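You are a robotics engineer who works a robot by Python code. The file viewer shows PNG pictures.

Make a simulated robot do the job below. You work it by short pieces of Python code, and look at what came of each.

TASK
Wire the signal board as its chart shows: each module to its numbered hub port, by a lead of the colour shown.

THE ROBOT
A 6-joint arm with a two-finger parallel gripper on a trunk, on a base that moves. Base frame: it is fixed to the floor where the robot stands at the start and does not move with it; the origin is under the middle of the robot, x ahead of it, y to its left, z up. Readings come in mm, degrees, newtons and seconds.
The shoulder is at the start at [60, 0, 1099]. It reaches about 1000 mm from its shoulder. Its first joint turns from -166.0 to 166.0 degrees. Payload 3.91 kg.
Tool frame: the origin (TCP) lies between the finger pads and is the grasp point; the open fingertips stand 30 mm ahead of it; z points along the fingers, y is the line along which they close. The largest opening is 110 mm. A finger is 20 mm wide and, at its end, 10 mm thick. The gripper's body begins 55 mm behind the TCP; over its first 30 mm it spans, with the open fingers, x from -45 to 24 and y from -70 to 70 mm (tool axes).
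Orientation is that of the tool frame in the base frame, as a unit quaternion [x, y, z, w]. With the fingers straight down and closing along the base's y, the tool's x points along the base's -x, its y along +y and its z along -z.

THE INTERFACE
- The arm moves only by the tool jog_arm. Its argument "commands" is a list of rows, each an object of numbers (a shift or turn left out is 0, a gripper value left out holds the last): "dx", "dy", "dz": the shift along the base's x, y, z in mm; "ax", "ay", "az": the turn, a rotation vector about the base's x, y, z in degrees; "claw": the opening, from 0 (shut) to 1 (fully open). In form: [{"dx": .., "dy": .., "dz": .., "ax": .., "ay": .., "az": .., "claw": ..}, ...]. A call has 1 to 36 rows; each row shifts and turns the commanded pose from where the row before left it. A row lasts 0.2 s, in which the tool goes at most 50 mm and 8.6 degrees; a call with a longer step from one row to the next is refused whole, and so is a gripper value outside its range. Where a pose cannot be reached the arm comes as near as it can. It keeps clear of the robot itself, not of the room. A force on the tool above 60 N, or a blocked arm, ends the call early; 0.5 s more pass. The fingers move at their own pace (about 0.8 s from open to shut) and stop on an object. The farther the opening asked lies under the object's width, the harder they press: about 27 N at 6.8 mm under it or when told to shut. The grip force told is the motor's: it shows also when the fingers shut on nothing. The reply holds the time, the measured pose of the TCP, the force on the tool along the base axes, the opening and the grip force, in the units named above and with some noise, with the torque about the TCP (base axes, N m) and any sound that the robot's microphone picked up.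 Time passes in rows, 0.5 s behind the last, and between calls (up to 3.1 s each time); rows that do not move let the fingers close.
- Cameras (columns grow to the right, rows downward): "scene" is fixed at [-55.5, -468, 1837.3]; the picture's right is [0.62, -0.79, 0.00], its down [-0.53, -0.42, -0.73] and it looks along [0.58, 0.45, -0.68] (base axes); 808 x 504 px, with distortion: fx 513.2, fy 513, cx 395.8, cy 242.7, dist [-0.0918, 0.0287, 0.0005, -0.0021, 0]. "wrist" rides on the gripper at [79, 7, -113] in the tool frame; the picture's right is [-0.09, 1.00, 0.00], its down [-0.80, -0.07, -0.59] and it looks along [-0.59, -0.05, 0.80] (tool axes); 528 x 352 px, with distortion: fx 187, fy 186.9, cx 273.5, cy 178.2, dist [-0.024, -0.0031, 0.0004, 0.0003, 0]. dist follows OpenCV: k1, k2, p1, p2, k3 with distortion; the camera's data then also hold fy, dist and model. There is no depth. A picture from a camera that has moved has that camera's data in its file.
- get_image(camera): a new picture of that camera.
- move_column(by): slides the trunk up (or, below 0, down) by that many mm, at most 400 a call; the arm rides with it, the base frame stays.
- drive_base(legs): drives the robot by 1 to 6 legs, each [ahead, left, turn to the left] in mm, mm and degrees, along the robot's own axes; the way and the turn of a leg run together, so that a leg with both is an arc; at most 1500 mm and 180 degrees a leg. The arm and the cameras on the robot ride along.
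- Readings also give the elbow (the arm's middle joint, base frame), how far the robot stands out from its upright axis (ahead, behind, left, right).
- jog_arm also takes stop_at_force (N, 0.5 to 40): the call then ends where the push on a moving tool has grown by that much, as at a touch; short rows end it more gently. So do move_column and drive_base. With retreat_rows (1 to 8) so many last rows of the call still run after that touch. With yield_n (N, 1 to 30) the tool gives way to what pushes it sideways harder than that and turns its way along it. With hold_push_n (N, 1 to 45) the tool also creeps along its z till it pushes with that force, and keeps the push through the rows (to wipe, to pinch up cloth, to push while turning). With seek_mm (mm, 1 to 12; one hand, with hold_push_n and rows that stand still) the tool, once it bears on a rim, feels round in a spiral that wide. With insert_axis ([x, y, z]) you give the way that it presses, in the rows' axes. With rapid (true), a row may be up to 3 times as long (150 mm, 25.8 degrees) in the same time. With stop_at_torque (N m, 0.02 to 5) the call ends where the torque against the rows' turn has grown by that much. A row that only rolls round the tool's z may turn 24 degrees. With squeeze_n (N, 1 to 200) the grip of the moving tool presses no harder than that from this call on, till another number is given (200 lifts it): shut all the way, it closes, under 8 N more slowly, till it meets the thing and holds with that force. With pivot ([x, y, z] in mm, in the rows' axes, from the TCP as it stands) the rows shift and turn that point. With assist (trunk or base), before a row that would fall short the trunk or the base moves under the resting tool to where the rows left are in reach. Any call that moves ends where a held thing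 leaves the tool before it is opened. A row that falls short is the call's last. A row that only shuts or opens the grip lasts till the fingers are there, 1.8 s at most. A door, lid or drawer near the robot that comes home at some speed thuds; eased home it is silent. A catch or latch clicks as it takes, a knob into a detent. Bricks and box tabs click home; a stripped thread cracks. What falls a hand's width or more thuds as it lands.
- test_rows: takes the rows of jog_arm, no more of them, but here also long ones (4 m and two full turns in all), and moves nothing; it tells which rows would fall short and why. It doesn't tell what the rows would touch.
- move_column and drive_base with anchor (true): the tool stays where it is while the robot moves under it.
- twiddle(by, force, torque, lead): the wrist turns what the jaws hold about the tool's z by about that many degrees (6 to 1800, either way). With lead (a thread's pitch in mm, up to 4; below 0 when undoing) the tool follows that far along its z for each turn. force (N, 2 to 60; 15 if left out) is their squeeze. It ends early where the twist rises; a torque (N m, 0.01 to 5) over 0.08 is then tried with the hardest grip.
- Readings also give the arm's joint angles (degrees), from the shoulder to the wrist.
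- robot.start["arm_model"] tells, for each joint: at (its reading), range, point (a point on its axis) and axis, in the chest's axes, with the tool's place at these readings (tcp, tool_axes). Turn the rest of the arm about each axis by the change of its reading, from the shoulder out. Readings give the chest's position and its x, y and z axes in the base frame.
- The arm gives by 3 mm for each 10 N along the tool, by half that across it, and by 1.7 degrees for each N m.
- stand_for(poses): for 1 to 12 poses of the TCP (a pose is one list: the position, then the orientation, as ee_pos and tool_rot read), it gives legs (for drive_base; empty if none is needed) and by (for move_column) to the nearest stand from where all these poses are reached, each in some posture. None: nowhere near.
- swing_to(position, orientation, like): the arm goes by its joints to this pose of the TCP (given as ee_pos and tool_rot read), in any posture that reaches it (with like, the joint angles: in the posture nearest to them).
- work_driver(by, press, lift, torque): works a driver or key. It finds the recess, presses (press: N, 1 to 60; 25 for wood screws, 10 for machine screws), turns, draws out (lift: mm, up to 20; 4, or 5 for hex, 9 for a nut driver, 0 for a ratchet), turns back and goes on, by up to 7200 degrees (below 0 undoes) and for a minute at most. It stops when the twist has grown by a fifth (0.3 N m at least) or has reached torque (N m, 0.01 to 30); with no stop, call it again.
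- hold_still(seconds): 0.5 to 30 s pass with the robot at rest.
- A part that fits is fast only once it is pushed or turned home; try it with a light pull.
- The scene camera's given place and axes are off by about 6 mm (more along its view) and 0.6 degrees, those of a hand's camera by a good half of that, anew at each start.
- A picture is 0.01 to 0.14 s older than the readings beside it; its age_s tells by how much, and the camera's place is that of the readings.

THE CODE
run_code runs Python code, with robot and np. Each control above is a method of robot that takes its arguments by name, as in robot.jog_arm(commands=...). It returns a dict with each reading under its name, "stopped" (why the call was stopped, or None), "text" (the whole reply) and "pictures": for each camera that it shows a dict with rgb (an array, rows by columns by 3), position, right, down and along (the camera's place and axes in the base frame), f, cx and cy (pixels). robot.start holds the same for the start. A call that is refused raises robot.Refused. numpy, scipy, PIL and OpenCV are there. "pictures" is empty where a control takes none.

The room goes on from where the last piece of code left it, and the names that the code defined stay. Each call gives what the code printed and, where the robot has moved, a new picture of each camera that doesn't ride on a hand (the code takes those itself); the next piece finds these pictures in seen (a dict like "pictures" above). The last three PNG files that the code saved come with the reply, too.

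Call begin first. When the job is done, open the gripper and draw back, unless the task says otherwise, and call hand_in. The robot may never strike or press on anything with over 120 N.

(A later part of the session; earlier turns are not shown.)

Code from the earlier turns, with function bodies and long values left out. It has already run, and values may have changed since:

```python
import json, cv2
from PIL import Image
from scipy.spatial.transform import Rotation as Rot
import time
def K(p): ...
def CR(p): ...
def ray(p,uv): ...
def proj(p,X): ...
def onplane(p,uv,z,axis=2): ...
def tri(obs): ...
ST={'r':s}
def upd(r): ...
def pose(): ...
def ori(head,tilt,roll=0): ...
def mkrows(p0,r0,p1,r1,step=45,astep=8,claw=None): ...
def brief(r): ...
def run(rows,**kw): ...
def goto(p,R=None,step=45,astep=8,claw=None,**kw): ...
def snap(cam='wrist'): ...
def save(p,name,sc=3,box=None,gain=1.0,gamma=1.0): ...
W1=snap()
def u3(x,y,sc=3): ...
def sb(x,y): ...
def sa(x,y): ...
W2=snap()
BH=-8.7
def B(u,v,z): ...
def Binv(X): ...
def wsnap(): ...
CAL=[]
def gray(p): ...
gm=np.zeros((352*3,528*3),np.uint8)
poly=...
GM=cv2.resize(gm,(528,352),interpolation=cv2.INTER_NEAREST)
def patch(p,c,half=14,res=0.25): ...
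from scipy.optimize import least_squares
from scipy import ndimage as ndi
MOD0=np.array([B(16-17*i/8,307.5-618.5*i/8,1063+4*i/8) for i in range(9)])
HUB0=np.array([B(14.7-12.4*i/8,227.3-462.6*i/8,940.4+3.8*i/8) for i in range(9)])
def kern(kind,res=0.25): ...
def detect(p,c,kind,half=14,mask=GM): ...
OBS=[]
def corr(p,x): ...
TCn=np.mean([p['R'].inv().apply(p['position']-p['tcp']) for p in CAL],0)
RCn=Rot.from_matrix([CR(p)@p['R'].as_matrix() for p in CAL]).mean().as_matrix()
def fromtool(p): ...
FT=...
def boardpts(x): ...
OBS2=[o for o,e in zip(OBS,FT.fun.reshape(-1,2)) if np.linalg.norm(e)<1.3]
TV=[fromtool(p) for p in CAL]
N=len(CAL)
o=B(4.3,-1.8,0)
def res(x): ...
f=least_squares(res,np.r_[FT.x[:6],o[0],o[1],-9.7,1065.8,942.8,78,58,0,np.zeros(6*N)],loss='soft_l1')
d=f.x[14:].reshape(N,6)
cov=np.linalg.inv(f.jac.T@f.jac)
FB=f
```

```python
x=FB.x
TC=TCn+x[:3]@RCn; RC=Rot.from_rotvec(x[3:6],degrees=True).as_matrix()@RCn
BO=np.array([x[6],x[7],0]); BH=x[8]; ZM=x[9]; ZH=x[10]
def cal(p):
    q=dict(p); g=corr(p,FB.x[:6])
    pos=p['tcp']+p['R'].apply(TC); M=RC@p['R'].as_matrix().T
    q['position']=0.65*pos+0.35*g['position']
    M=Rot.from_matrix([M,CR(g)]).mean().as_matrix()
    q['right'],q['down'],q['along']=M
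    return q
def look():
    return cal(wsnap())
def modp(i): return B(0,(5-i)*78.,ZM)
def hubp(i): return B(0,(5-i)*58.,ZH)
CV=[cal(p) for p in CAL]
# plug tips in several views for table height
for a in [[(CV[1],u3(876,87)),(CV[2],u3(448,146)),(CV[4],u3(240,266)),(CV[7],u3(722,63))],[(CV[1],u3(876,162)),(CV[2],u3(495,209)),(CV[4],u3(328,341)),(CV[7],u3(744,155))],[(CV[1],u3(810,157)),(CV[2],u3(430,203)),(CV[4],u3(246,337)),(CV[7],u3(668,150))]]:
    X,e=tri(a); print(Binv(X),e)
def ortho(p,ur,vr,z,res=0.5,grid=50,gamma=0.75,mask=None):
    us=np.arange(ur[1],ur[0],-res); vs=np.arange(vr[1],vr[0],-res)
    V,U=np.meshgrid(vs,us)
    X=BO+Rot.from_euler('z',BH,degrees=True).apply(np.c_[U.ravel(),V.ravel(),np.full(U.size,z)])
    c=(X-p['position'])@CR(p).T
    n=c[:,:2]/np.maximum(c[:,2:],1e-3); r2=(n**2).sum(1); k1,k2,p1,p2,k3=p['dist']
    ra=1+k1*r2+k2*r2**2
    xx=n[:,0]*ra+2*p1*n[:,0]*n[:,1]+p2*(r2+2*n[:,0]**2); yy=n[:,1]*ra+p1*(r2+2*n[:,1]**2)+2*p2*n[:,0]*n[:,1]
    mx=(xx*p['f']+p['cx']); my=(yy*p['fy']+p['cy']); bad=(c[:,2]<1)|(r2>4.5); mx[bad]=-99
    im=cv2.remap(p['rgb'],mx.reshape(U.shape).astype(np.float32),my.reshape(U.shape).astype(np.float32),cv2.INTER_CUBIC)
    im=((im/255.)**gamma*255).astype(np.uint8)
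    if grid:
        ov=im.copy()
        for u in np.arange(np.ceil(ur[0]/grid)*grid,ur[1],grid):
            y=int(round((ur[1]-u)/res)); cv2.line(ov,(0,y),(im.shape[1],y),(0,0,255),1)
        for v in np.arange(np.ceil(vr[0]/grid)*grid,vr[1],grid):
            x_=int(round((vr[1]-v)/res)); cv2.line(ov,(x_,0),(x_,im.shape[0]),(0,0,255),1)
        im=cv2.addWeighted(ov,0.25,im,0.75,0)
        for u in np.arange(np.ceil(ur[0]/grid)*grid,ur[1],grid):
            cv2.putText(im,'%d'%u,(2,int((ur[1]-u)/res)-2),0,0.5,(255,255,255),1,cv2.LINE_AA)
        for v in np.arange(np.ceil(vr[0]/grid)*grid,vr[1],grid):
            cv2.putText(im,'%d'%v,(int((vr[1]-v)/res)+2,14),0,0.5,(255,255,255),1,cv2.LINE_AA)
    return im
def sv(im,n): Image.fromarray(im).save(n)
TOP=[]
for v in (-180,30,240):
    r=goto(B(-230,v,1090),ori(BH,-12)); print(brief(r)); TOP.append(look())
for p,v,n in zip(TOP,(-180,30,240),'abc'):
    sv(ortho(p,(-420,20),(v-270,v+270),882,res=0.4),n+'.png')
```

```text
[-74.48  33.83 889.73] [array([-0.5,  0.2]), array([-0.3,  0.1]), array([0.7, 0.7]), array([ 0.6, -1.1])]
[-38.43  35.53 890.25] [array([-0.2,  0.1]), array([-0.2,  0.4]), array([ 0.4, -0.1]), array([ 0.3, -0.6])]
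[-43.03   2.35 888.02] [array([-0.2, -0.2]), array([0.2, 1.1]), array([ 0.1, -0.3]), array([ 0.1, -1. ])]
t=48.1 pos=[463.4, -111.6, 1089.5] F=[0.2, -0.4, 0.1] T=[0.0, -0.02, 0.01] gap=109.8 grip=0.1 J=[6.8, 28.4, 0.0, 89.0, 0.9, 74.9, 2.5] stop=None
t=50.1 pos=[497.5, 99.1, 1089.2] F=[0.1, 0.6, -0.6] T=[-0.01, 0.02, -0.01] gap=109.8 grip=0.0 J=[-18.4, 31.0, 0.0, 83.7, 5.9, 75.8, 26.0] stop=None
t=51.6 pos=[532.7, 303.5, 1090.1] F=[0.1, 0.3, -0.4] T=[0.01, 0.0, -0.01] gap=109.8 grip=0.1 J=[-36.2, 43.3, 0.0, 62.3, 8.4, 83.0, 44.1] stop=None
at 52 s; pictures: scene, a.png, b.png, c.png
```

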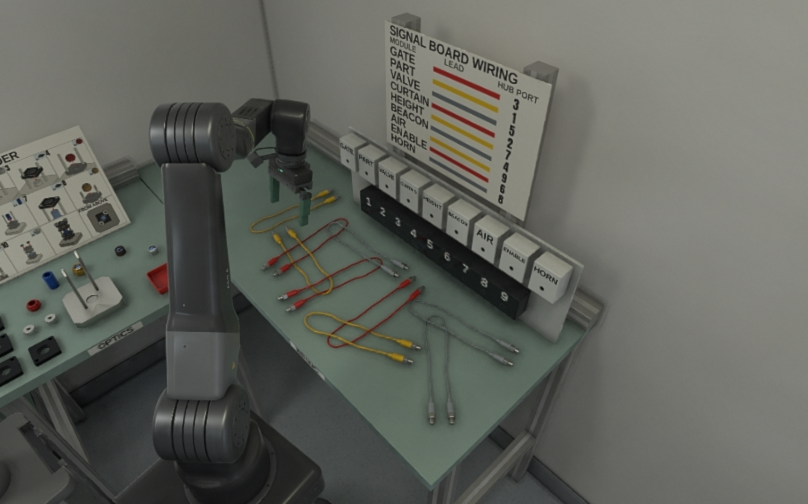

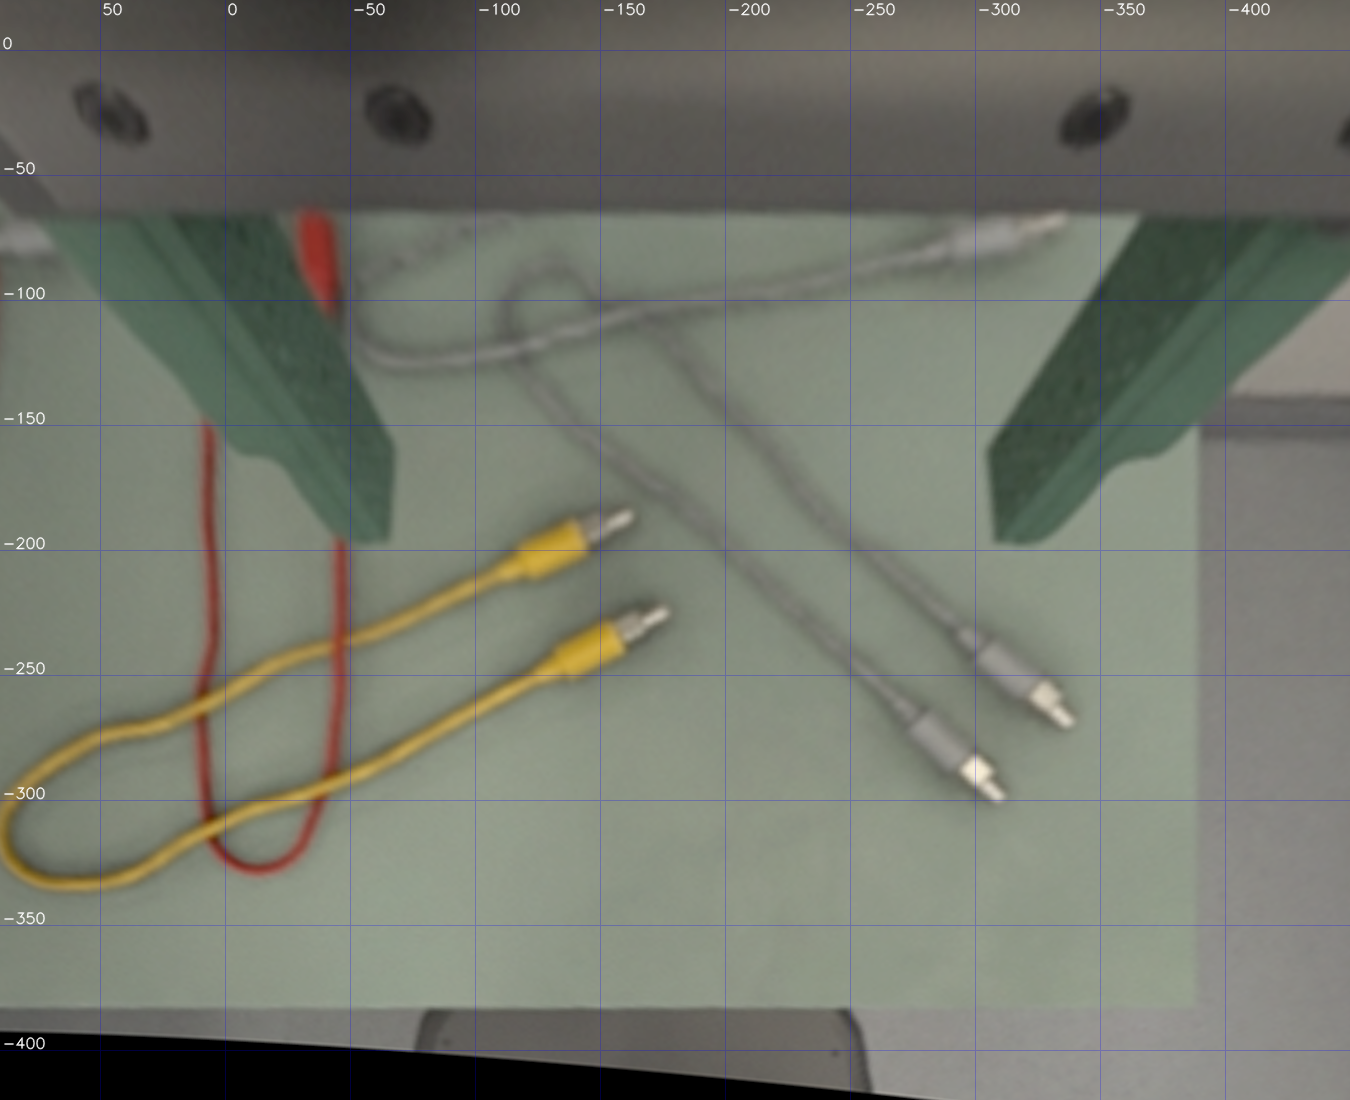

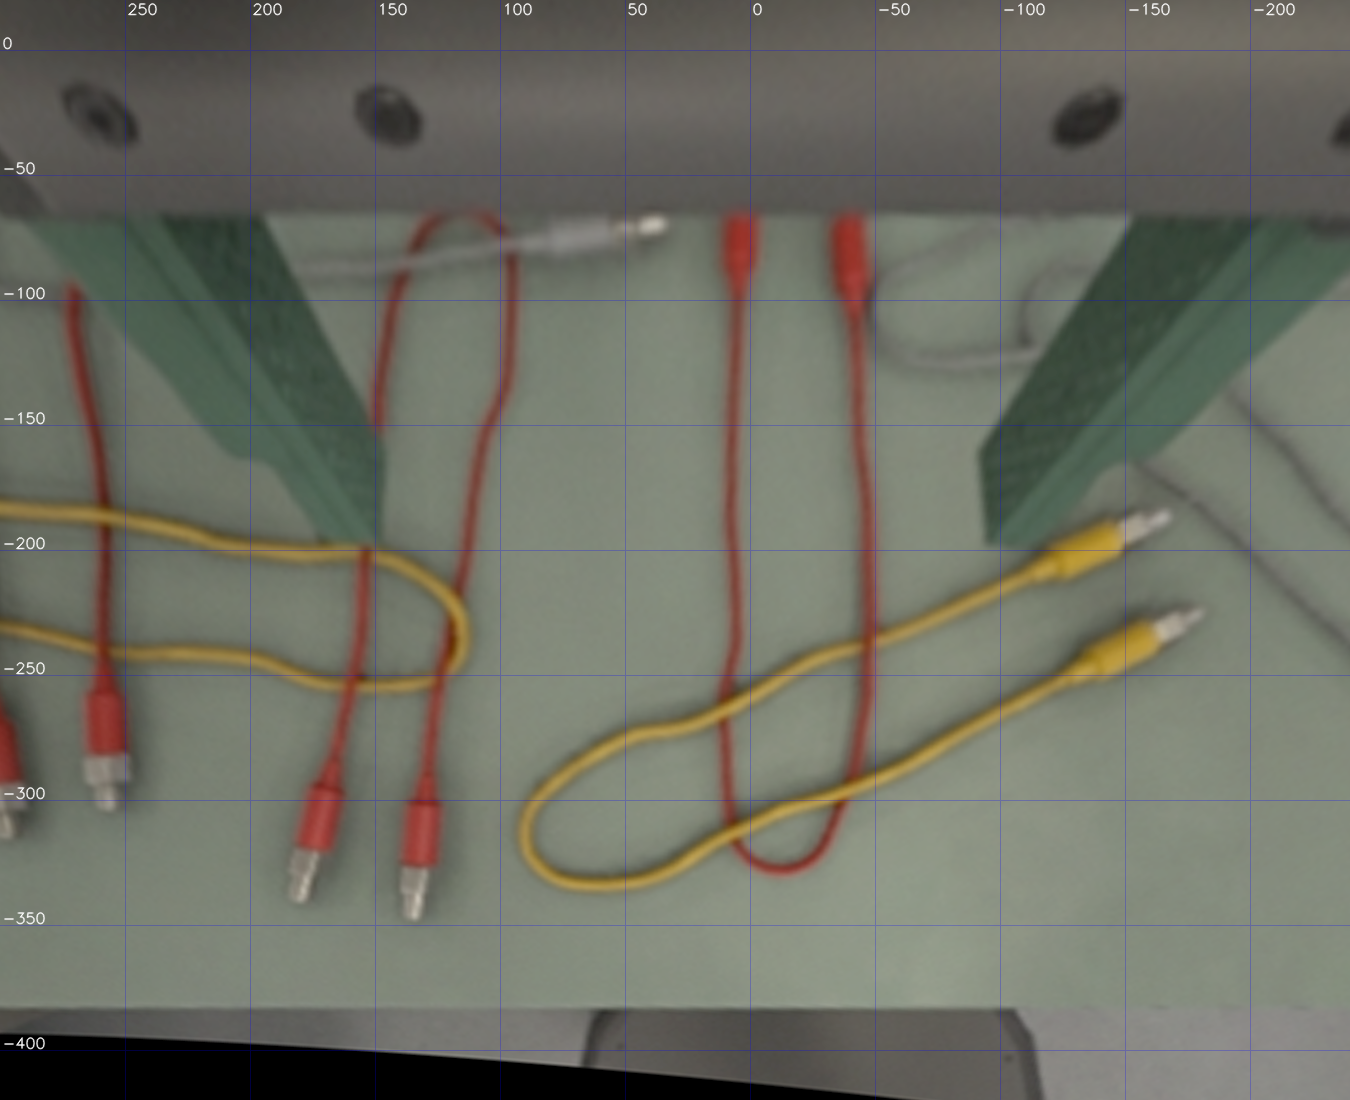

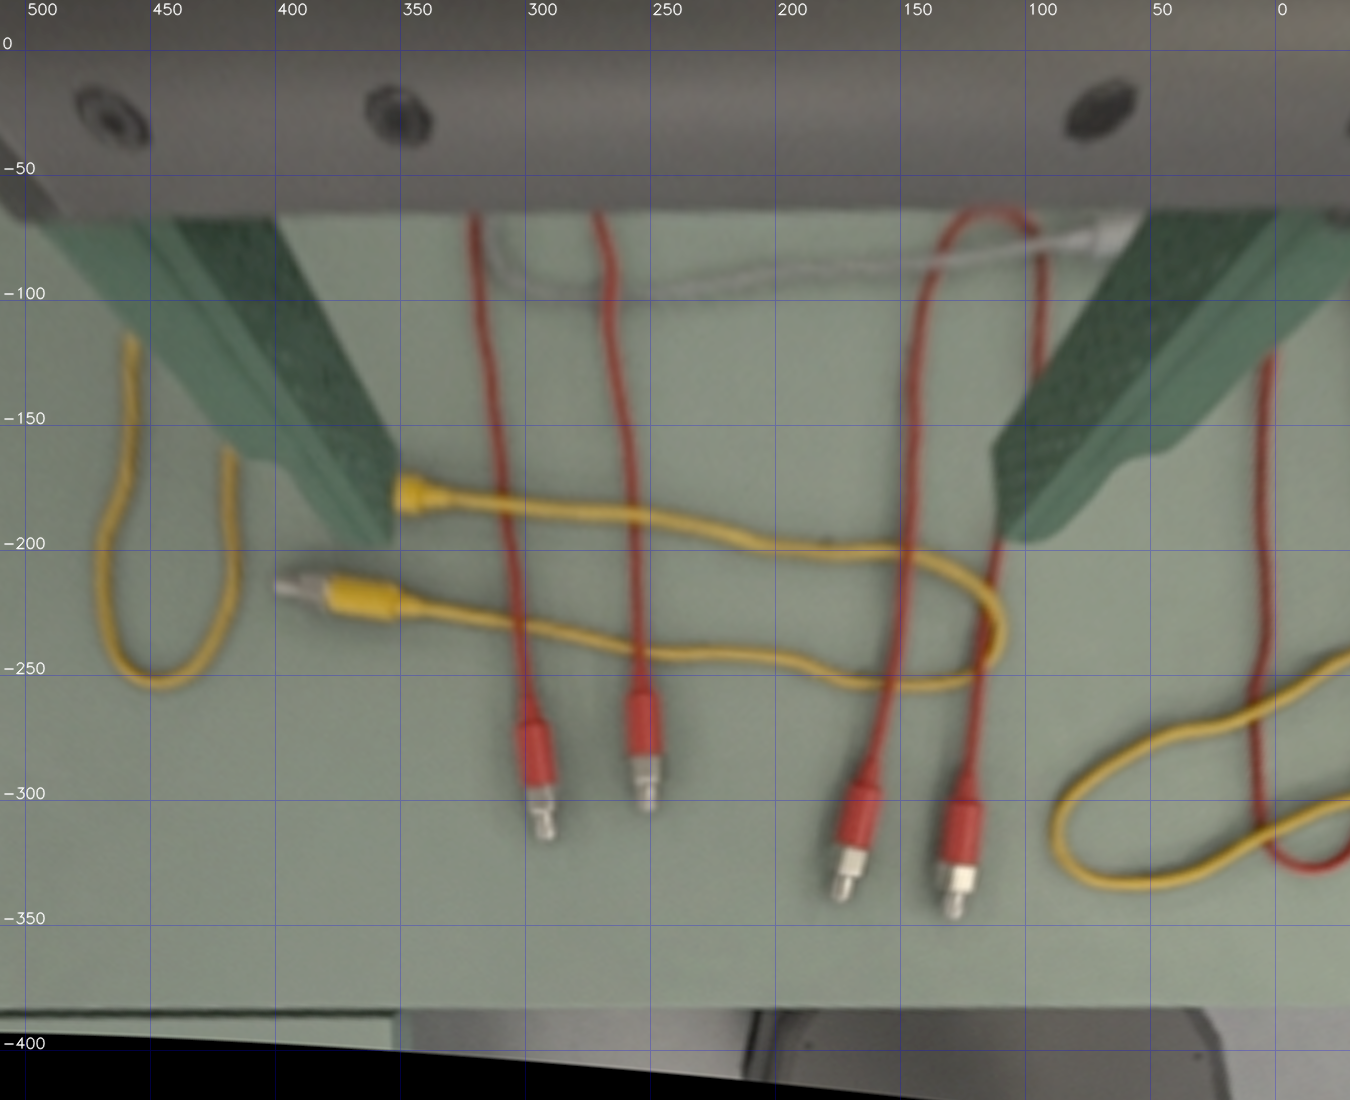

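```python
TCAM=dict(position=TC,right=RC[0],down=RC[1],along=RC[2],f=187.0,fy=186.9,cx=273.5,cy=178.2,dist=CAL[0]['dist'])
for uv in [(250,1000),(1430,960),(385,785),(1290,745),(388,757),(1272,707),(445,645),(1195,600)]:
    print(uv,onplane(TCAM,u3(*uv),24,axis=0))
for uv in [(625,457),(640,508),(1017,425),(1010,478)]:
    print(uv,onplane(TCAM,u3(*uv),-55 if uv[0]<800 else 55,axis=1))
TILT=25
r=goto(B(-150,540,960),ori(BH,TILT),claw=0.3); print(brief(r))
r=goto(B(-150,540,925),ori(BH,TILT)); r=upd(robot.hold_still(seconds=0.5)); print(brief(r))
PA=look()
r=run([dict(dz=-1)]*20,stop_at_force=4); print(brief(r))
r=upd(robot.hold_still(seconds=0.5)); print(brief(r))
for i in range(3):
    r=run([dict(dz=0.6),{},{},{}]); print(brief(r))
r=run([dict(dz=30)]); 
save(PA,'a.png',sc=2,gamma=0.75)
```

```text
(250, 1000) [  24.    -47.18 -101.92]
(1430, 960) [  24.     52.75 -101.83]
(385, 785) [ 24.   -46.95 -81.14]
(1290, 745) [ 24.    53.82 -82.13]
(388, 757) [ 24.   -48.94 -77.43]
(1272, 707) [ 24.    54.89 -77.37]
(445, 645) [ 24.   -51.8  -58.91]
(1195, 600) [ 24.    55.48 -59.8 ]
(625, 457) [  6.98 -55.    30.85]
(640, 508) [-10.21 -55.    29.53]
(1017, 425) [12.59 55.   19.61]
(1010, 478) [-3.72 55.   19.87]
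t=53.6 pos=[661.8, 585.9, 960.8] F=[0.9, -0.2, 1.1] T=[0.02, -0.01, 0.05] gap=33.6 grip=0.1 J=[-53.6, 86.6, 0.0, 3.7, -22.4, 78.6, 66.1] stop=None
t=54.8 pos=[663.3, 586.1, 922.7] F=[-0.2, -1.3, -0.1] T=[0.0, -0.01, 0.01] gap=33.6 grip=0.0 J=[-53.6, 89.2, 0.0, 3.9, -23.1, 76.0, 66.7] stop=None
t=58.6 pos=[664.3, 586.0, 910.9] F=[0.0, -0.5, 1.3] T=[-0.02, -0.02, -0.03] gap=33.5 grip=0.1 J=[-53.6, 90.2, 0.0, 3.6, -23.2, 75.3, 67.0] stop=stopped in row 16: the force on the tool changed by as much as was asked; the commanded pose now lies on the row's line, as far along as the tool got
t=59.1 pos=[664.2, 586.1, 910.9] F=[0.8, 0.1, 1.5] T=[-0.01, -0.02, -0.02] gap=33.4 grip=0.0 J=[-53.6, 90.2, 0.0, 3.6, -23.2, 75.3, 67.0] stop=None
t=60.0 pos=[664.2, 586.2, 910.9] F=[-0.2, -0.5, 1.7] T=[0.02, -0.03, -0.06] gap=33.4 grip=0.1 J=[-53.6, 90.2, 0.0, 3.6, -23.2, 75.3, 67.0] stop=None
t=61.5 pos=[664.5, 585.3, 912.8] F=[1.0, -0.1, -0.3] T=[-0.03, -0.02, -0.02] gap=33.5 grip=0.0 J=[-53.5, 90.1, 0.0, 3.7, -23.1, 75.3, 66.9] stop=None
t=62.4 pos=[664.3, 585.7, 912.9] F=[0.1, 0.0, -0.1] T=[0.01, -0.01, 0.0] gap=33.5 grip=0.1 J=[-53.5, 90.1, 0.0, 3.6, -23.1, 75.4, 66.9] stop=None
at 63 s; pictures: scene, a.png
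```

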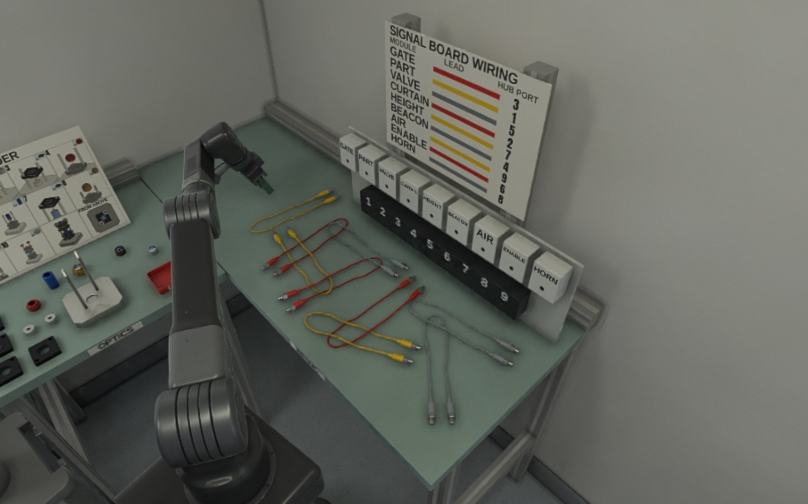

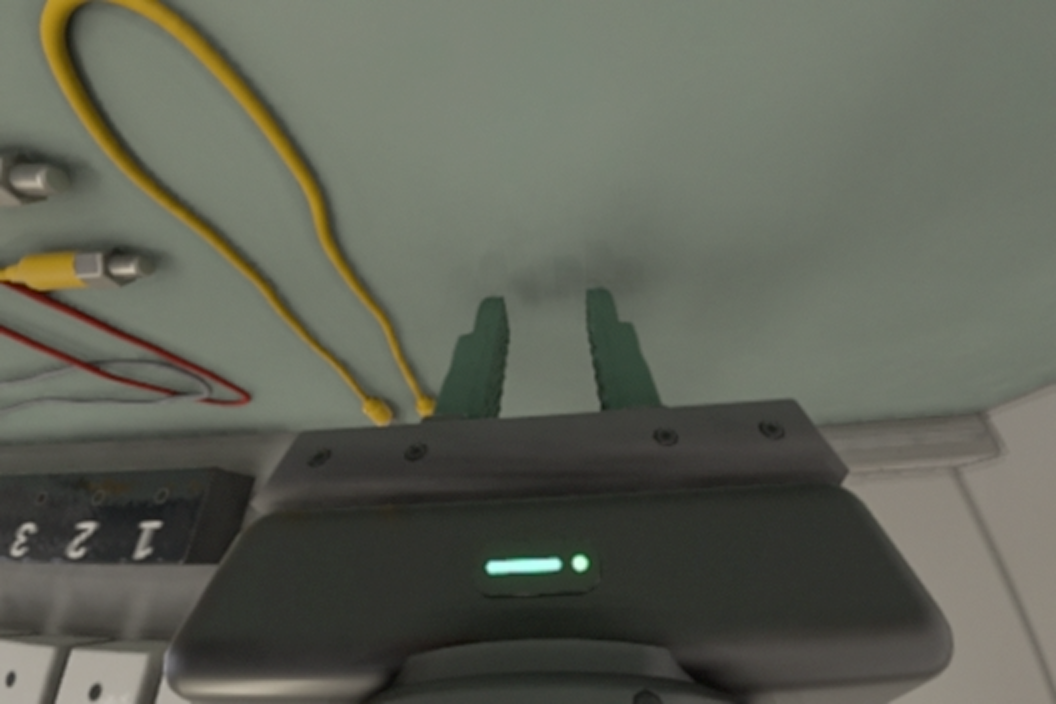

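```python
for uv in [(503,297),(587,291),(498,415),(603,408)]:
    print(uv,onplane(TCAM,u3(*uv,sc=2),8,axis=0))
r=goto(B(-100,420,990),ori(BH,10),claw=0.0); r=upd(robot.hold_still(seconds=0.5)); print(brief(r))
PS=look(); save(PS,'b.png',sc=8,box=(230,130,320,220),gamma=0.75)
r=goto(B(-70,420,980),ori(BH,15),claw=1.0); r=upd(robot.hold_still(seconds=0.5)); print(brief(r))
p=look(); sv(ortho(p,(-110,40),(340,510),889,res=0.2,grid=20),'a.png')
```

```text
(503, 297) [  8.   -16.07  29.04]
(587, 291) [ 8.   19.89 28.21]
(498, 415) [  8.   -10.91 -42.06]
(603, 408) [  8.    17.93 -42.05]
t=64.8 pos=[691.7, 461.5, 991.0] F=[-0.4, 0.0, 0.9] T=[0.0, 0.05, 0.03] gap=0.0 grip=18.6 J=[-42.9, 73.6, 0.0, 21.6, -8.1, 78.9, 54.0] stop=None
t=66.3 pos=[721.0, 454.9, 979.6] F=[-0.8, 0.4, 0.8] T=[0.0, -0.02, 0.03] gap=109.9 grip=0.0 J=[-42.0, 76.0, 0.0, 19.7, -12.1, 75.1, 53.6] stop=None
at 66 s; pictures: scene, b.png, a.png
```

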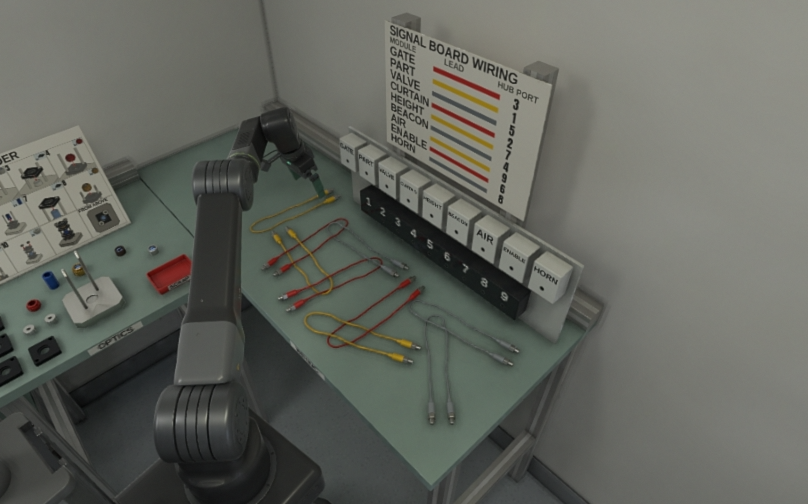

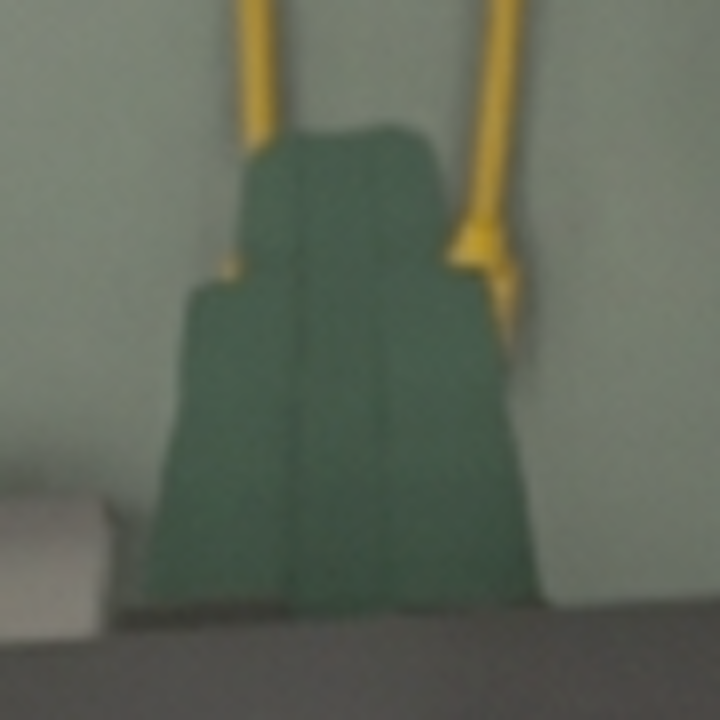

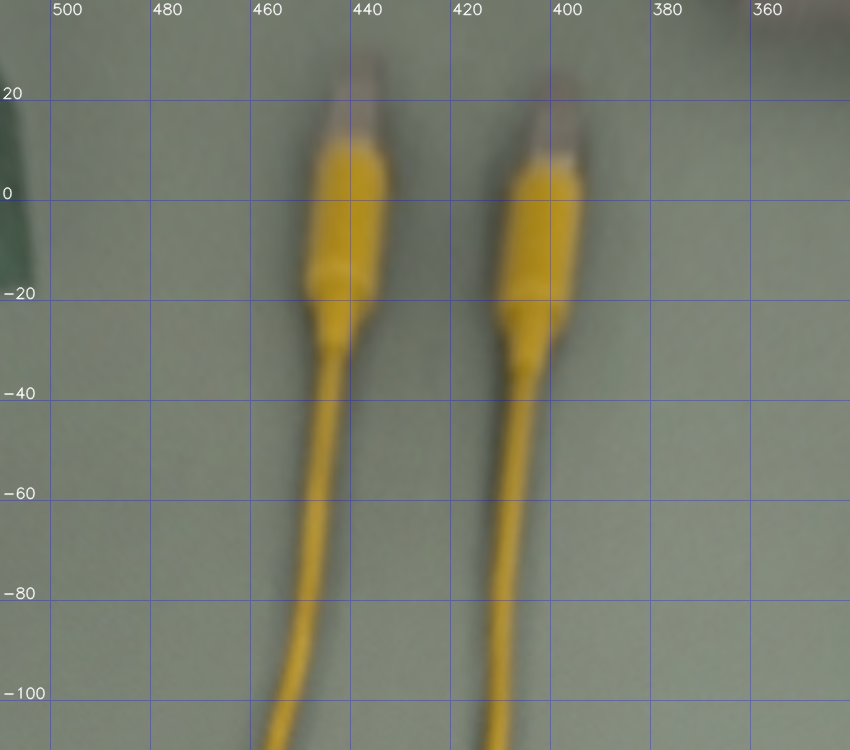

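```python
for uv in [(272.0,145.8),(272.0,175),(272.3,205.8)]: print(onplane(TCAM,uv,9,axis=0))
ZP=888.5
PARTS=[(-24,-13,3.0,4.6,'c'),(-13,13,7,7,'c'),(13,23,7.2,7.2,'m'),(23,34.5,3.9,3.7,'m')]
TH=np.linspace(0,2*np.pi,16,endpoint=False)
def fproj(p,X):
    c=(X-p['position'])@p['_M'].T
    n=c[:,:2]/c[:,2:]; r2=(n**2).sum(1); k1,k2,p1,p2,k3=p['dist']; ra=1+k1*r2+k2*r2**2
    return np.c_[(n[:,0]*ra+2*p1*n[:,0]*n[:,1]+p2*(r2+2*n[:,0]**2))*p['f']+p['cx'],(n[:,1]*ra+p1*(r2+2*n[:,1]**2)+2*p2*n[:,0]*n[:,1])*p['fy']+p['cy']]
def hulls(p,c,d,parts=PARTS):
    if '_M' not in p: p['_M']=CR(p)
    e1=np.cross(d,[0.01,0.02,1]); e1/=np.linalg.norm(e1); e2=np.cross(d,e1)
    ring=np.outer(np.cos(TH),e1)+np.outer(np.sin(TH),e2); out=[]
    for s0,s1,r0,r1,k in parts:
        X=np.r_[c+s0*d+r0*ring,c+s1*d+r1*ring]
        out.append((cv2.convexHull(fproj(p,X).astype(np.float32))[:,0],k))
    return out
def hd(h,pitch=0):
    a=np.radians(BH+h); b=np.radians(pitch); return np.array([np.cos(a)*np.cos(b),np.sin(a)*np.cos(b),np.sin(b)])
def maps(p,col):
    lab=cv2.cvtColor(p['rgb'].astype(np.float32)/255,cv2.COLOR_RGB2Lab)
    return lab
def fitplug(p,u,v,h,col,rng=8,hr=15,z=None,SS=4):
    z=ZP if z is None else z
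    H=hulls(p,B(u,v,z),hd(h)); pts=np.vstack([a for a,_ in H])
    pad=int(4+rng*187/np.linalg.norm(B(u,v,z)-p['position'])*1.5)
    x0,y0=np.maximum(np.floor(pts.min(0)).astype(int)-pad,0); x1,y1=np.minimum(np.ceil(pts.max(0)).astype(int)+pad,[527,351])
    lab=maps(p,col)[y0:y1,x0:x1]
    L,a,b=lab[...,0],lab[...,1],lab[...,2]
    an=a/(L+16)*60; bn=b/(L+16)*60
    at=np.median(an)
    s_all=np.clip((an-at-0.5)/4.5,0,1)
    if col=='y': s_c=np.clip((bn-14)/30,0,1)
    elif col=='r': s_c=np.clip((an-5)/35,0,1)
    else: s_c=None
    up=lambda m: cv2.resize(m,None,fx=SS,fy=SS,interpolation=cv2.INTER_LINEAR)
    A=up(s_all)-0.5; Cc=None if s_c is None else up(s_c)-0.5
    def score(x):
        H=hulls(p,B(x[0],x[1],z),hd(x[2])); m=np.zeros(A.shape,np.uint8); mc=m.copy()
        for poly,k in H:
            q=np.round((((poly-[x0,y0])+.5)*SS-.5)*16).astype(np.int32)
            cv2.fillConvexPoly(m,q,1,shift=4)
        if Cc is None: return A[m>0].sum()
        for poly,k in H[:2]:
            q=np.round((((poly-[x0,y0])+.5)*SS-.5)*16).astype(np.int32)
            cv2.fillConvexPoly(mc,q,1,shift=4)
        return Cc[mc>0].sum()+0.4*A[m>0].sum()
    best=max(([u+du,v+dv,h+dh] for du in np.arange(-rng,rng+.1,rng/3) for dv in np.arange(-rng,rng+.1,rng/3) for dh in np.arange(-hr,hr+.1,hr/2)),key=score)
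    best=np.array(best,float); sb_=score(best)
    for st in (1.5,0.7,0.3):
        imp=True
        while imp:
            imp=False
            for k in range(3):
                for sg in (1,-1):
                    y=best.copy(); y[k]+=sg*st*(2 if k==2 else 1); sy=score(y)
                    if sy>sb_: best,sb_,imp=y,sy,True
    return best
def overlay(p,items,half=40,sc=6,gamma=0.7,center=None,pts=()):
    c=np.round(proj(p,items[0][0]) if center is None else center).astype(int)
    x0=int(np.clip(c[0]-half,0,528-2*half)); y0=int(np.clip(c[1]-half,0,352-2*half))
    im=p['rgb'][y0:y0+2*half,x0:x0+2*half]; im=((im/255.)**gamma*255).astype(np.uint8)
    im=cv2.resize(im,None,fx=sc,fy=sc,interpolation=cv2.INTER_CUBIC); raw=im.copy()
    for cc,d in items:
        for poly,k in hulls(p,cc,d):
            q=np.round((((poly-[x0,y0])+.5)*sc-.5)*16).astype(np.int32)
            cv2.polylines(im,[q],True,(0,255,255),1,cv2.LINE_AA,shift=4)
    for X in pts:
        q=((proj(p,X)-[x0,y0])+.5)*sc-.5; cv2.drawMarker(im,tuple(int(round(t)) for t in q),(255,0,255),cv2.MARKER_CROSS,9,1)
    return np.hstack([raw[::-1,::-1],im[::-1,::-1]])
t0=time.time()
f1=fitplug(p,-3,441,-6,'y'); f2=fitplug(p,-8,402,-6,'y'); print(f1,f2,time.time()-t0)
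im1=overlay(p,[(B(f[0],f[1],ZP),hd(f[2])) for f in (f1,f2)])
q=TOP[0]; g1=fitplug(q,-247,-311,-130,'g'); g2=fitplug(q,-276,-285,-130,'g'); print(g1,g2)
im2=overlay(q,[(B(f[0],f[1],ZP),hd(f[2])) for f in (g1,g2)])
sv(np.vstack([im1,im2]),'a.png')
```

```text
[ 9.    1.92 28.42]
[  9.     2.01 -14.41]
[  9.     2.22 -43.15]
[ -9.03 441.3   -6.  ] [-12.93 402.7   -6.8 ] 0.8568179607391357
[-247.   -308.33 -130.  ] [-275.2  -282.63 -133.  ]
at 66 s; pictures: a.png
```

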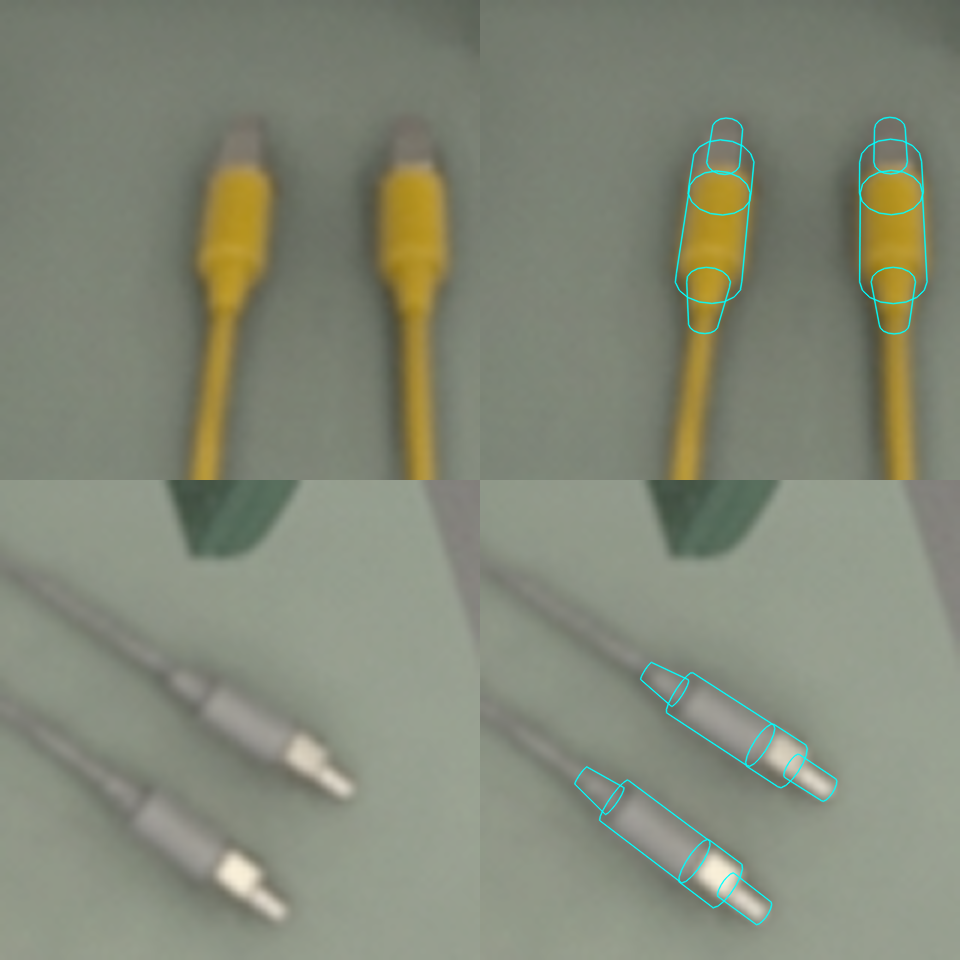

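```python
Y0=2.0; ZT=880.3
def graspgeom(tilt,clear=1.3):
    t=np.radians(tilt); low=10*np.sin(t)+30*np.cos(t)
    ztcp=911.4-31.42+low+clear; hgt=ztcp-ZP
    zb=(hgt-10*np.sin(t))/np.cos(t); fb=-10*np.cos(t)+zb*np.sin(t)
    xb=max(-10,(hgt-30*np.cos(t))/max(np.sin(t),1e-3)); zf=(hgt-xb*np.sin(t))/np.cos(t); ff=-xb*np.cos(t)+zf*np.sin(t)
    return ztcp,(fb+ff)/2
def grasppose(u,v,h,tilt,ds=0):
    z,fw=graspgeom(tilt); d=hd(h); left=np.cross([0,0,1],d)
    P=B(u,v,0)-(fw-ds)*d-Y0*left; P[2]=z
    return P,ori(BH+h,tilt)
def settle(): return upd(robot.hold_still(seconds=0.5))
def fine(P,R,tol=0.7,n=2,**kw):
    for i in range(n):
        p0,r0=pose()
        if np.linalg.norm(P-p0)<tol and (R*r0.inv()).magnitude()<0.005: break
        r=run(mkrows(p0,r0,P,R)+[{}],**kw)
        if r['stopped']: return r
    return ST['r']
def curhead():
    _,R=pose(); y=R.apply([0,1,0]); return (np.degrees(np.arctan2(y[1],y[0]))-90-BH+180)%360-180
def J(): return np.array(ST['r']['joint angles'])
HEAD={'h':0.}
def travel(P,h,tilt,claw=None,step=40,astep=8,test=True,**kw):
    # straight line with heading interpolated in unwrapped degrees
    p0,r0=pose(); h0=curhead(); h0+=360*np.round((HEAD['h']-h0)/360)
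    z=r0.apply([0,0,1]); t0=np.degrees(np.arctan2(z@hd(h0),-z[2]))
    n=max(1,int(np.ceil(max(np.linalg.norm(P-p0)/step,np.hypot(h-h0,tilt-t0)/astep))))
    rows=[];pp,rp=p0,r0
    for i in range(1,n+1):
        a=i/n; pi=p0+a*(P-p0); ri=ori(BH+h0+a*(h-h0),t0+a*(tilt-t0))
        rows+=mkrows(pp,rp,pi,ri,49,8.5,claw); pp,rp=pi,ri
    if test and len(rows)<=36:
        t=robot.test_rows(commands=rows)['text']
        if 'every row is in reach' not in t: raise RuntimeError(t)
    r=run(rows,**kw); HEAD['h']=h
    if r['stopped']: print('STOPPED',brief(r))
    return r
PK={}
def hover(u,v,h,col,tilt=25,gap=30,up=45,rng=6,name='a.png'):
    P,R=grasppose(u,v,h,tilt)
    r=travel(P+[0,0,up],h,tilt,claw=gap/110); settle()
    p=look(); f=fitplug(p,u,v,h,col,rng=rng,hr=10)
    PK.update(f=f,col=col,tilt=tilt,gap=gap,ph=p)
    print('fit',f,brief(ST['r']))
    im=overlay(p,[(B(f[0],f[1],ZP),hd(f[2]))],half=55,sc=4)
    if name: sv(im,name)
    return im
print(graspgeom(25),graspgeom(33))
hover(-9,441.3,-6,'y',tilt=33);
```

```text
(np.float64(912.6954162285065), np.float64(9.673769318954463)) (np.float64(911.886507388513), np.float64(11.1670164789242))
fit [ -7.6 440.6  -6.6] t=68.0 pos=[773.3, 463.8, 957.6] F=[-0.5, 0.0, -0.3] T=[-0.04, 0.0, 0.02] gap=30.0 grip=0.0 J=[-43.4, 84.1, 0.0, 13.3, -30.7, 67.2, 67.6] stop=None
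at 68 s; pictures: scene, a.png
```

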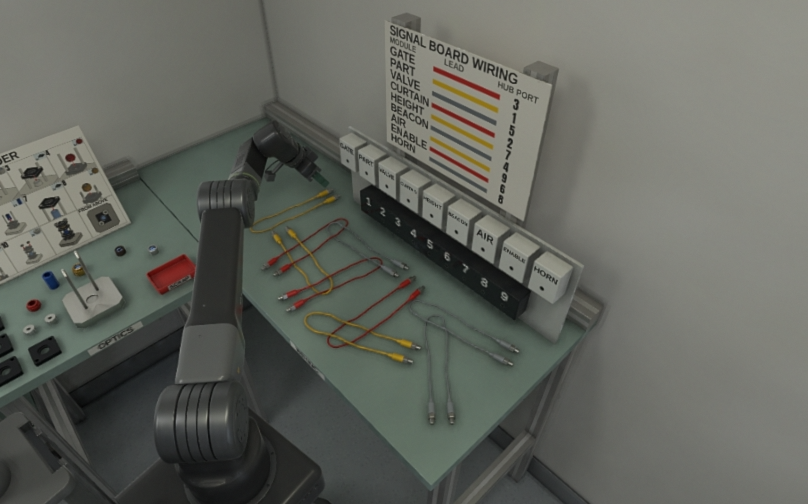

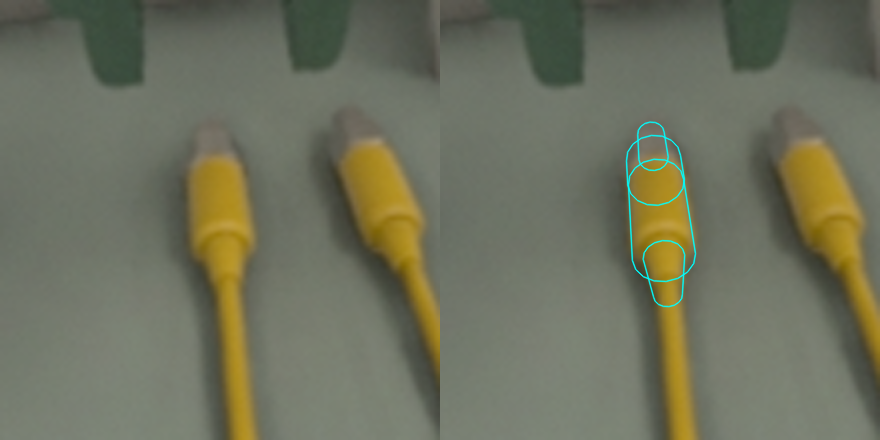

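```python
def crop(p,box=(232,120,312,215),sc=5,gamma=0.7):
    im=p['rgb'][box[1]:box[3],box[0]:box[2]]; im=((im/255.)**gamma*255).astype(np.uint8)
    return cv2.resize(im,None,fx=sc,fy=sc,interpolation=cv2.INTER_CUBIC)[::-1,::-1]
def descend(ds=0):
    f=PK['f']; P,R=grasppose(*f,PK['tilt'],ds); HEAD['h']=f[2]
    r=goto(P+[0,0,14],R,step=15)
    r=fine(P+[0,0,14],R,tol=0.6,n=1)
    p0,_=pose()
    r=run(mkrows(p0,R,[p0[0],p0[1],P[2]],R,step=3)+[{}],stop_at_force=5); print('down',brief(r),np.array(r['ee_pos'])-P)
    if r['stopped']: r=run([dict(dz=0.8),{}])
    PK['p0']=look()
    return r
def close():
    r=run([dict(claw=0.0),{},{}],squeeze_n=200); r=settle(); print('closed',brief(r))
    PK['p1']=look(); PK['tcp']=pose()
    return r
descend(); close()
sv(np.hstack([crop(PK['p0']),crop(PK['p1'])]),'a.png')
```

```text
down t=71.1 pos=[777.2, 465.8, 911.5] F=[0.3, 0.1, 0.7] T=[0.01, -0.01, 0.03] gap=30.0 grip=0.1 J=[-43.3, 88.4, 0.0, 11.1, -31.3, 65.8, 69.1] stop=None [ 2.31  0.6  -0.39]
closed t=72.8 pos=[776.9, 465.9, 911.4] F=[0.1, 0.7, 0.4] T=[0.0, -0.02, 0.0] gap=12.5 grip=27.2 J=[-43.3, 88.4, 0.0, 11.0, -31.2, 65.9, 69.1] stop=None
at 73 s; pictures: scene, a.png
```

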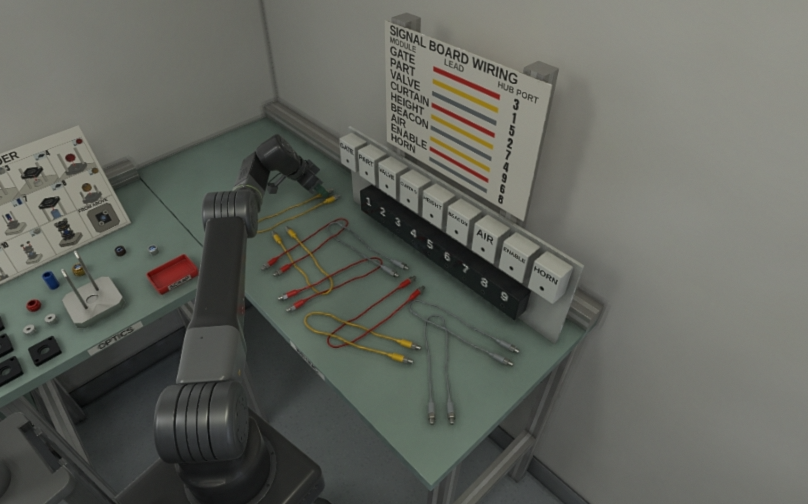

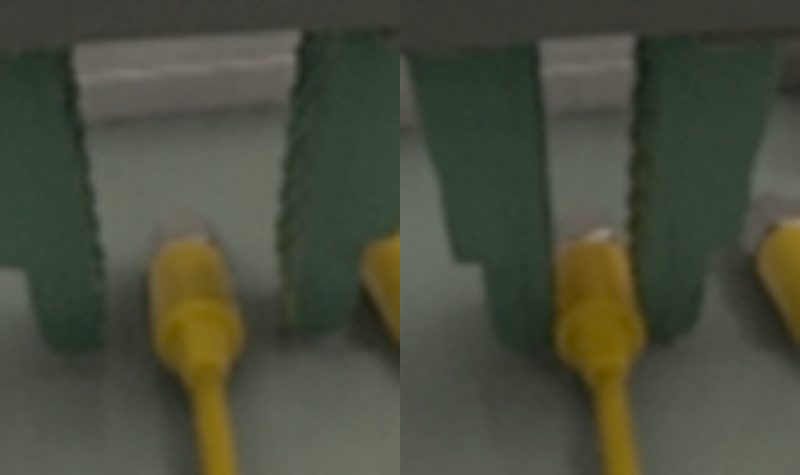

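```python
def softmask(p,c,d,parts,box,SS=6,blur=0.8):
    x0,y0,x1,y1=box; m=np.zeros(((y1-y0)*SS,(x1-x0)*SS),np.uint8)
    for poly,k in hulls(p,c,d,parts):
        q=np.round((((poly-[x0,y0])+.5)*SS-.5)*16).astype(np.int32)
        cv2.fillConvexPoly(m,q,255,cv2.LINE_AA,shift=4)
    m=cv2.resize(m.astype(np.float32)/255,(x1-x0,y1-y0),interpolation=cv2.INTER_AREA)
    return cv2.GaussianBlur(m,(0,0),blur)
def yel(p):
    rgb=p['rgb'].astype(np.float32); return (rgb[...,0]-rgb[...,2])/(rgb[...,1]+10)
VS=[p,PK['ph'],PK['p0']]; boxes=[];Ms=[]
for q in VS:
    pts=np.vstack([a for a,_ in hulls(q,B(-7.6,440.6,ZP),hd(-6.6))]); b=np.r_[np.floor(pts.min(0))-3,np.ceil(pts.max(0))+3].astype(int); boxes.append(b)
    m=yel(q)[b[1]:b[3],b[0]:b[2]]; lo,hi=np.percentile(m,15),np.percentile(m,88); Ms.append(np.clip((m-lo)/(hi-lo),0,1))
def res(x):
    parts=[(-x[4],x[4],x[5],x[5],'c'),(-x[4]-x[6],-x[4],x[7],x[8],'c'),(-70,-x[4],2.4,2.4,'c')]
    return np.concatenate([(softmask(q,B(*x[:3]),hd(x[3]),parts,b)-m).ravel() for q,b,m in zip(VS,boxes,Ms)])
x0=np.array([-7.6,440.6,ZP,-6.6,12,7,10,3.5,4.3])
def jac(x,f=res,e=0.25):
    return np.array([(f(x+e*np.eye(len(x))[i])-f(x-e*np.eye(len(x))[i]))/(2*e) for i in range(len(x))]).T
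f=least_squares(res,x0,jac=jac,max_nfev=15); print(f.x)
r=run([dict(dz=10)]*6); settle(); print(brief(r))
p2=look(); sv(np.hstack([crop(PK['p1']),crop(p2)]),'a.png')
```

```text
[ -3.83 440.52 886.93  -6.81  11.81   7.13  15.37   2.58   5.83]
t=74.4 pos=[774.2, 466.4, 972.4] F=[0.5, 0.2, 0.7] T=[-0.01, -0.01, 0.0] gap=12.5 grip=26.5 J=[-43.4, 84.3, 0.0, 10.0, -30.2, 70.3, 66.3] stop=None
at 75 s; pictures: scene, a.png
```

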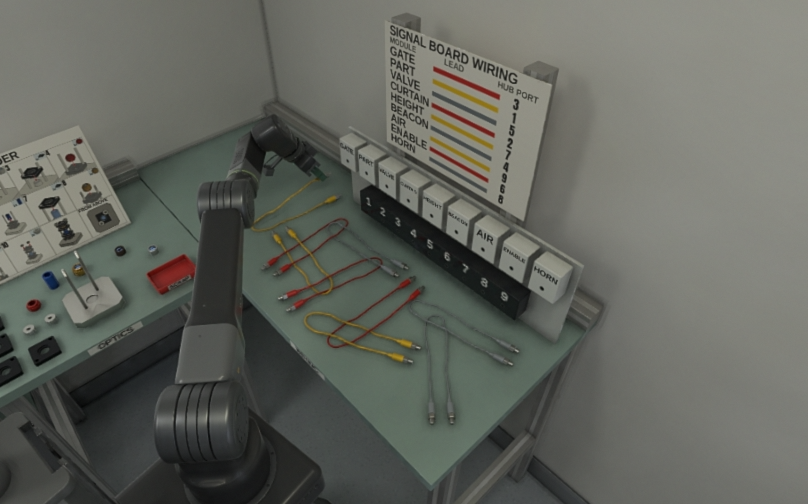

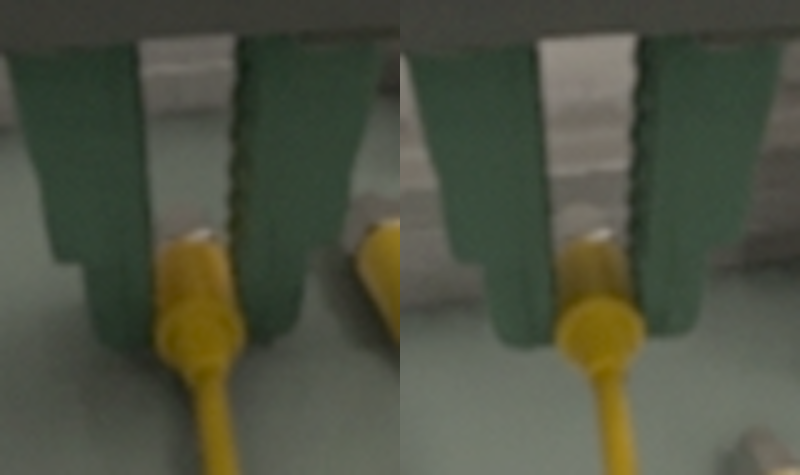

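```python
ZP=887.2
PARTS[:]=[(-24,-12,3.2,4.8,'c'),(-12,12,7,7,'c'),(12,22,7.0,7.0,'m'),(22,33,3.9,3.7,'m')]
STIP=33.
HELD={}
def sethold(f=None):
    f=PK['f'] if f is None else f
    p1=PK['p1']; R=Rot.from_matrix(CR(p1).T@RC); P=p1['position']-R.apply(TC)
    c=R.inv().apply(B(f[0],f[1],ZP)-P); c[1]=Y0
    d=R.inv().apply(hd(f[2])); d[1]=0; d/=np.linalg.norm(d)
    HELD.update(c=c,d=d,tilt=np.degrees(np.arctan2(d[2],-d[0])),col=PK['col']); print(HELD)
def inspose(S,dist):
    R=ori(BH,HELD['tilt']); tip=HELD['c']+STIP*HELD['d']
    return S-dist*hd(0)-R.apply(tip),R
def campose(p):
    R=Rot.from_matrix(CR(p).T@RC); return p['position']-R.apply(TC),R
def heldin(p):
    P,R=campose(p); return P+R.apply(HELD['c']),R.apply(HELD['d'])
gm2=np.zeros((352*3,528*3),np.uint8)
cv2.fillPoly(gm2,[np.array([(240,1056),(240,960),(360,790),(380,745),(440,635),(1200,588),(1285,700),(1440,950),(1440,1056)])],1)
GM2=cv2.resize(gm2,(528,352),interpolation=cv2.INTER_NEAREST)
def sockoffs(p,kind,idx):
    out={}
    for i in range(1,10):
        S=(hubp if kind=='h' else modp)(i)
        d=detect(p,S,kind,half=12,mask=GM2)
        if d and d[1]>(0.6 if kind=='h' else 0.75) and abs(i-idx)<=3: out[i]=np.r_[(Binv(d[2])-Binv(S))[1:],d[1]]
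    return out
def approach(kind,idx,dist=25,via=None):
    S=(hubp if kind=='h' else modp)(idx); P,R=inspose(S,dist)
    r=travel(P,0,HELD['tilt'],step=20,astep=5); fine(P,R); settle()
    return check(kind,idx)
def check(kind,idx,name='a.png'):
    S=(hubp if kind=='h' else modp)(idx)
    p=look(); c,d=heldin(p); tip=c+STIP*d
    o=sockoffs(p,kind,idx)
    print(brief(ST['r'])); print('tip-socket',Binv(tip)-Binv(S),'offs',{k:np.round(v,1).tolist() for k,v in o.items()})
    PK['pa']=p; PK['offs']=o
    im=overlay(p,[(c,d)],half=36,sc=6,center=(272,172),pts=[S])
    if name: sv(im,name)
    return im
sethold([-3.8,440.5,-6.6])
travel(B(-90,430,985),0,33,step=20)
approach('h',1);
```

```text
{'c': array([ 1.44,  2.  , 28.01]), 'd': array([-0.84,  0.  ,  0.55]), 'tilt': np.float64(33.148458052441576), 'col': 'y'}
t=81.0 pos=[685.6, 266.3, 967.1] F=[0.1, -0.7, -0.4] T=[0.0, 0.02, 0.03] gap=12.4 grip=27.1 J=[-33.2, 54.8, 0.0, 77.9, -47.2, 30.4, 80.6] stop=None
tip-socket [-26.45  -0.76   0.31] offs {2: [0.0, -1.2, 0.9], 3: [-0.3, -1.2, 0.9], 4: [-0.5, -1.2, 0.9]}
at 81 s; pictures: scene, a.png
```

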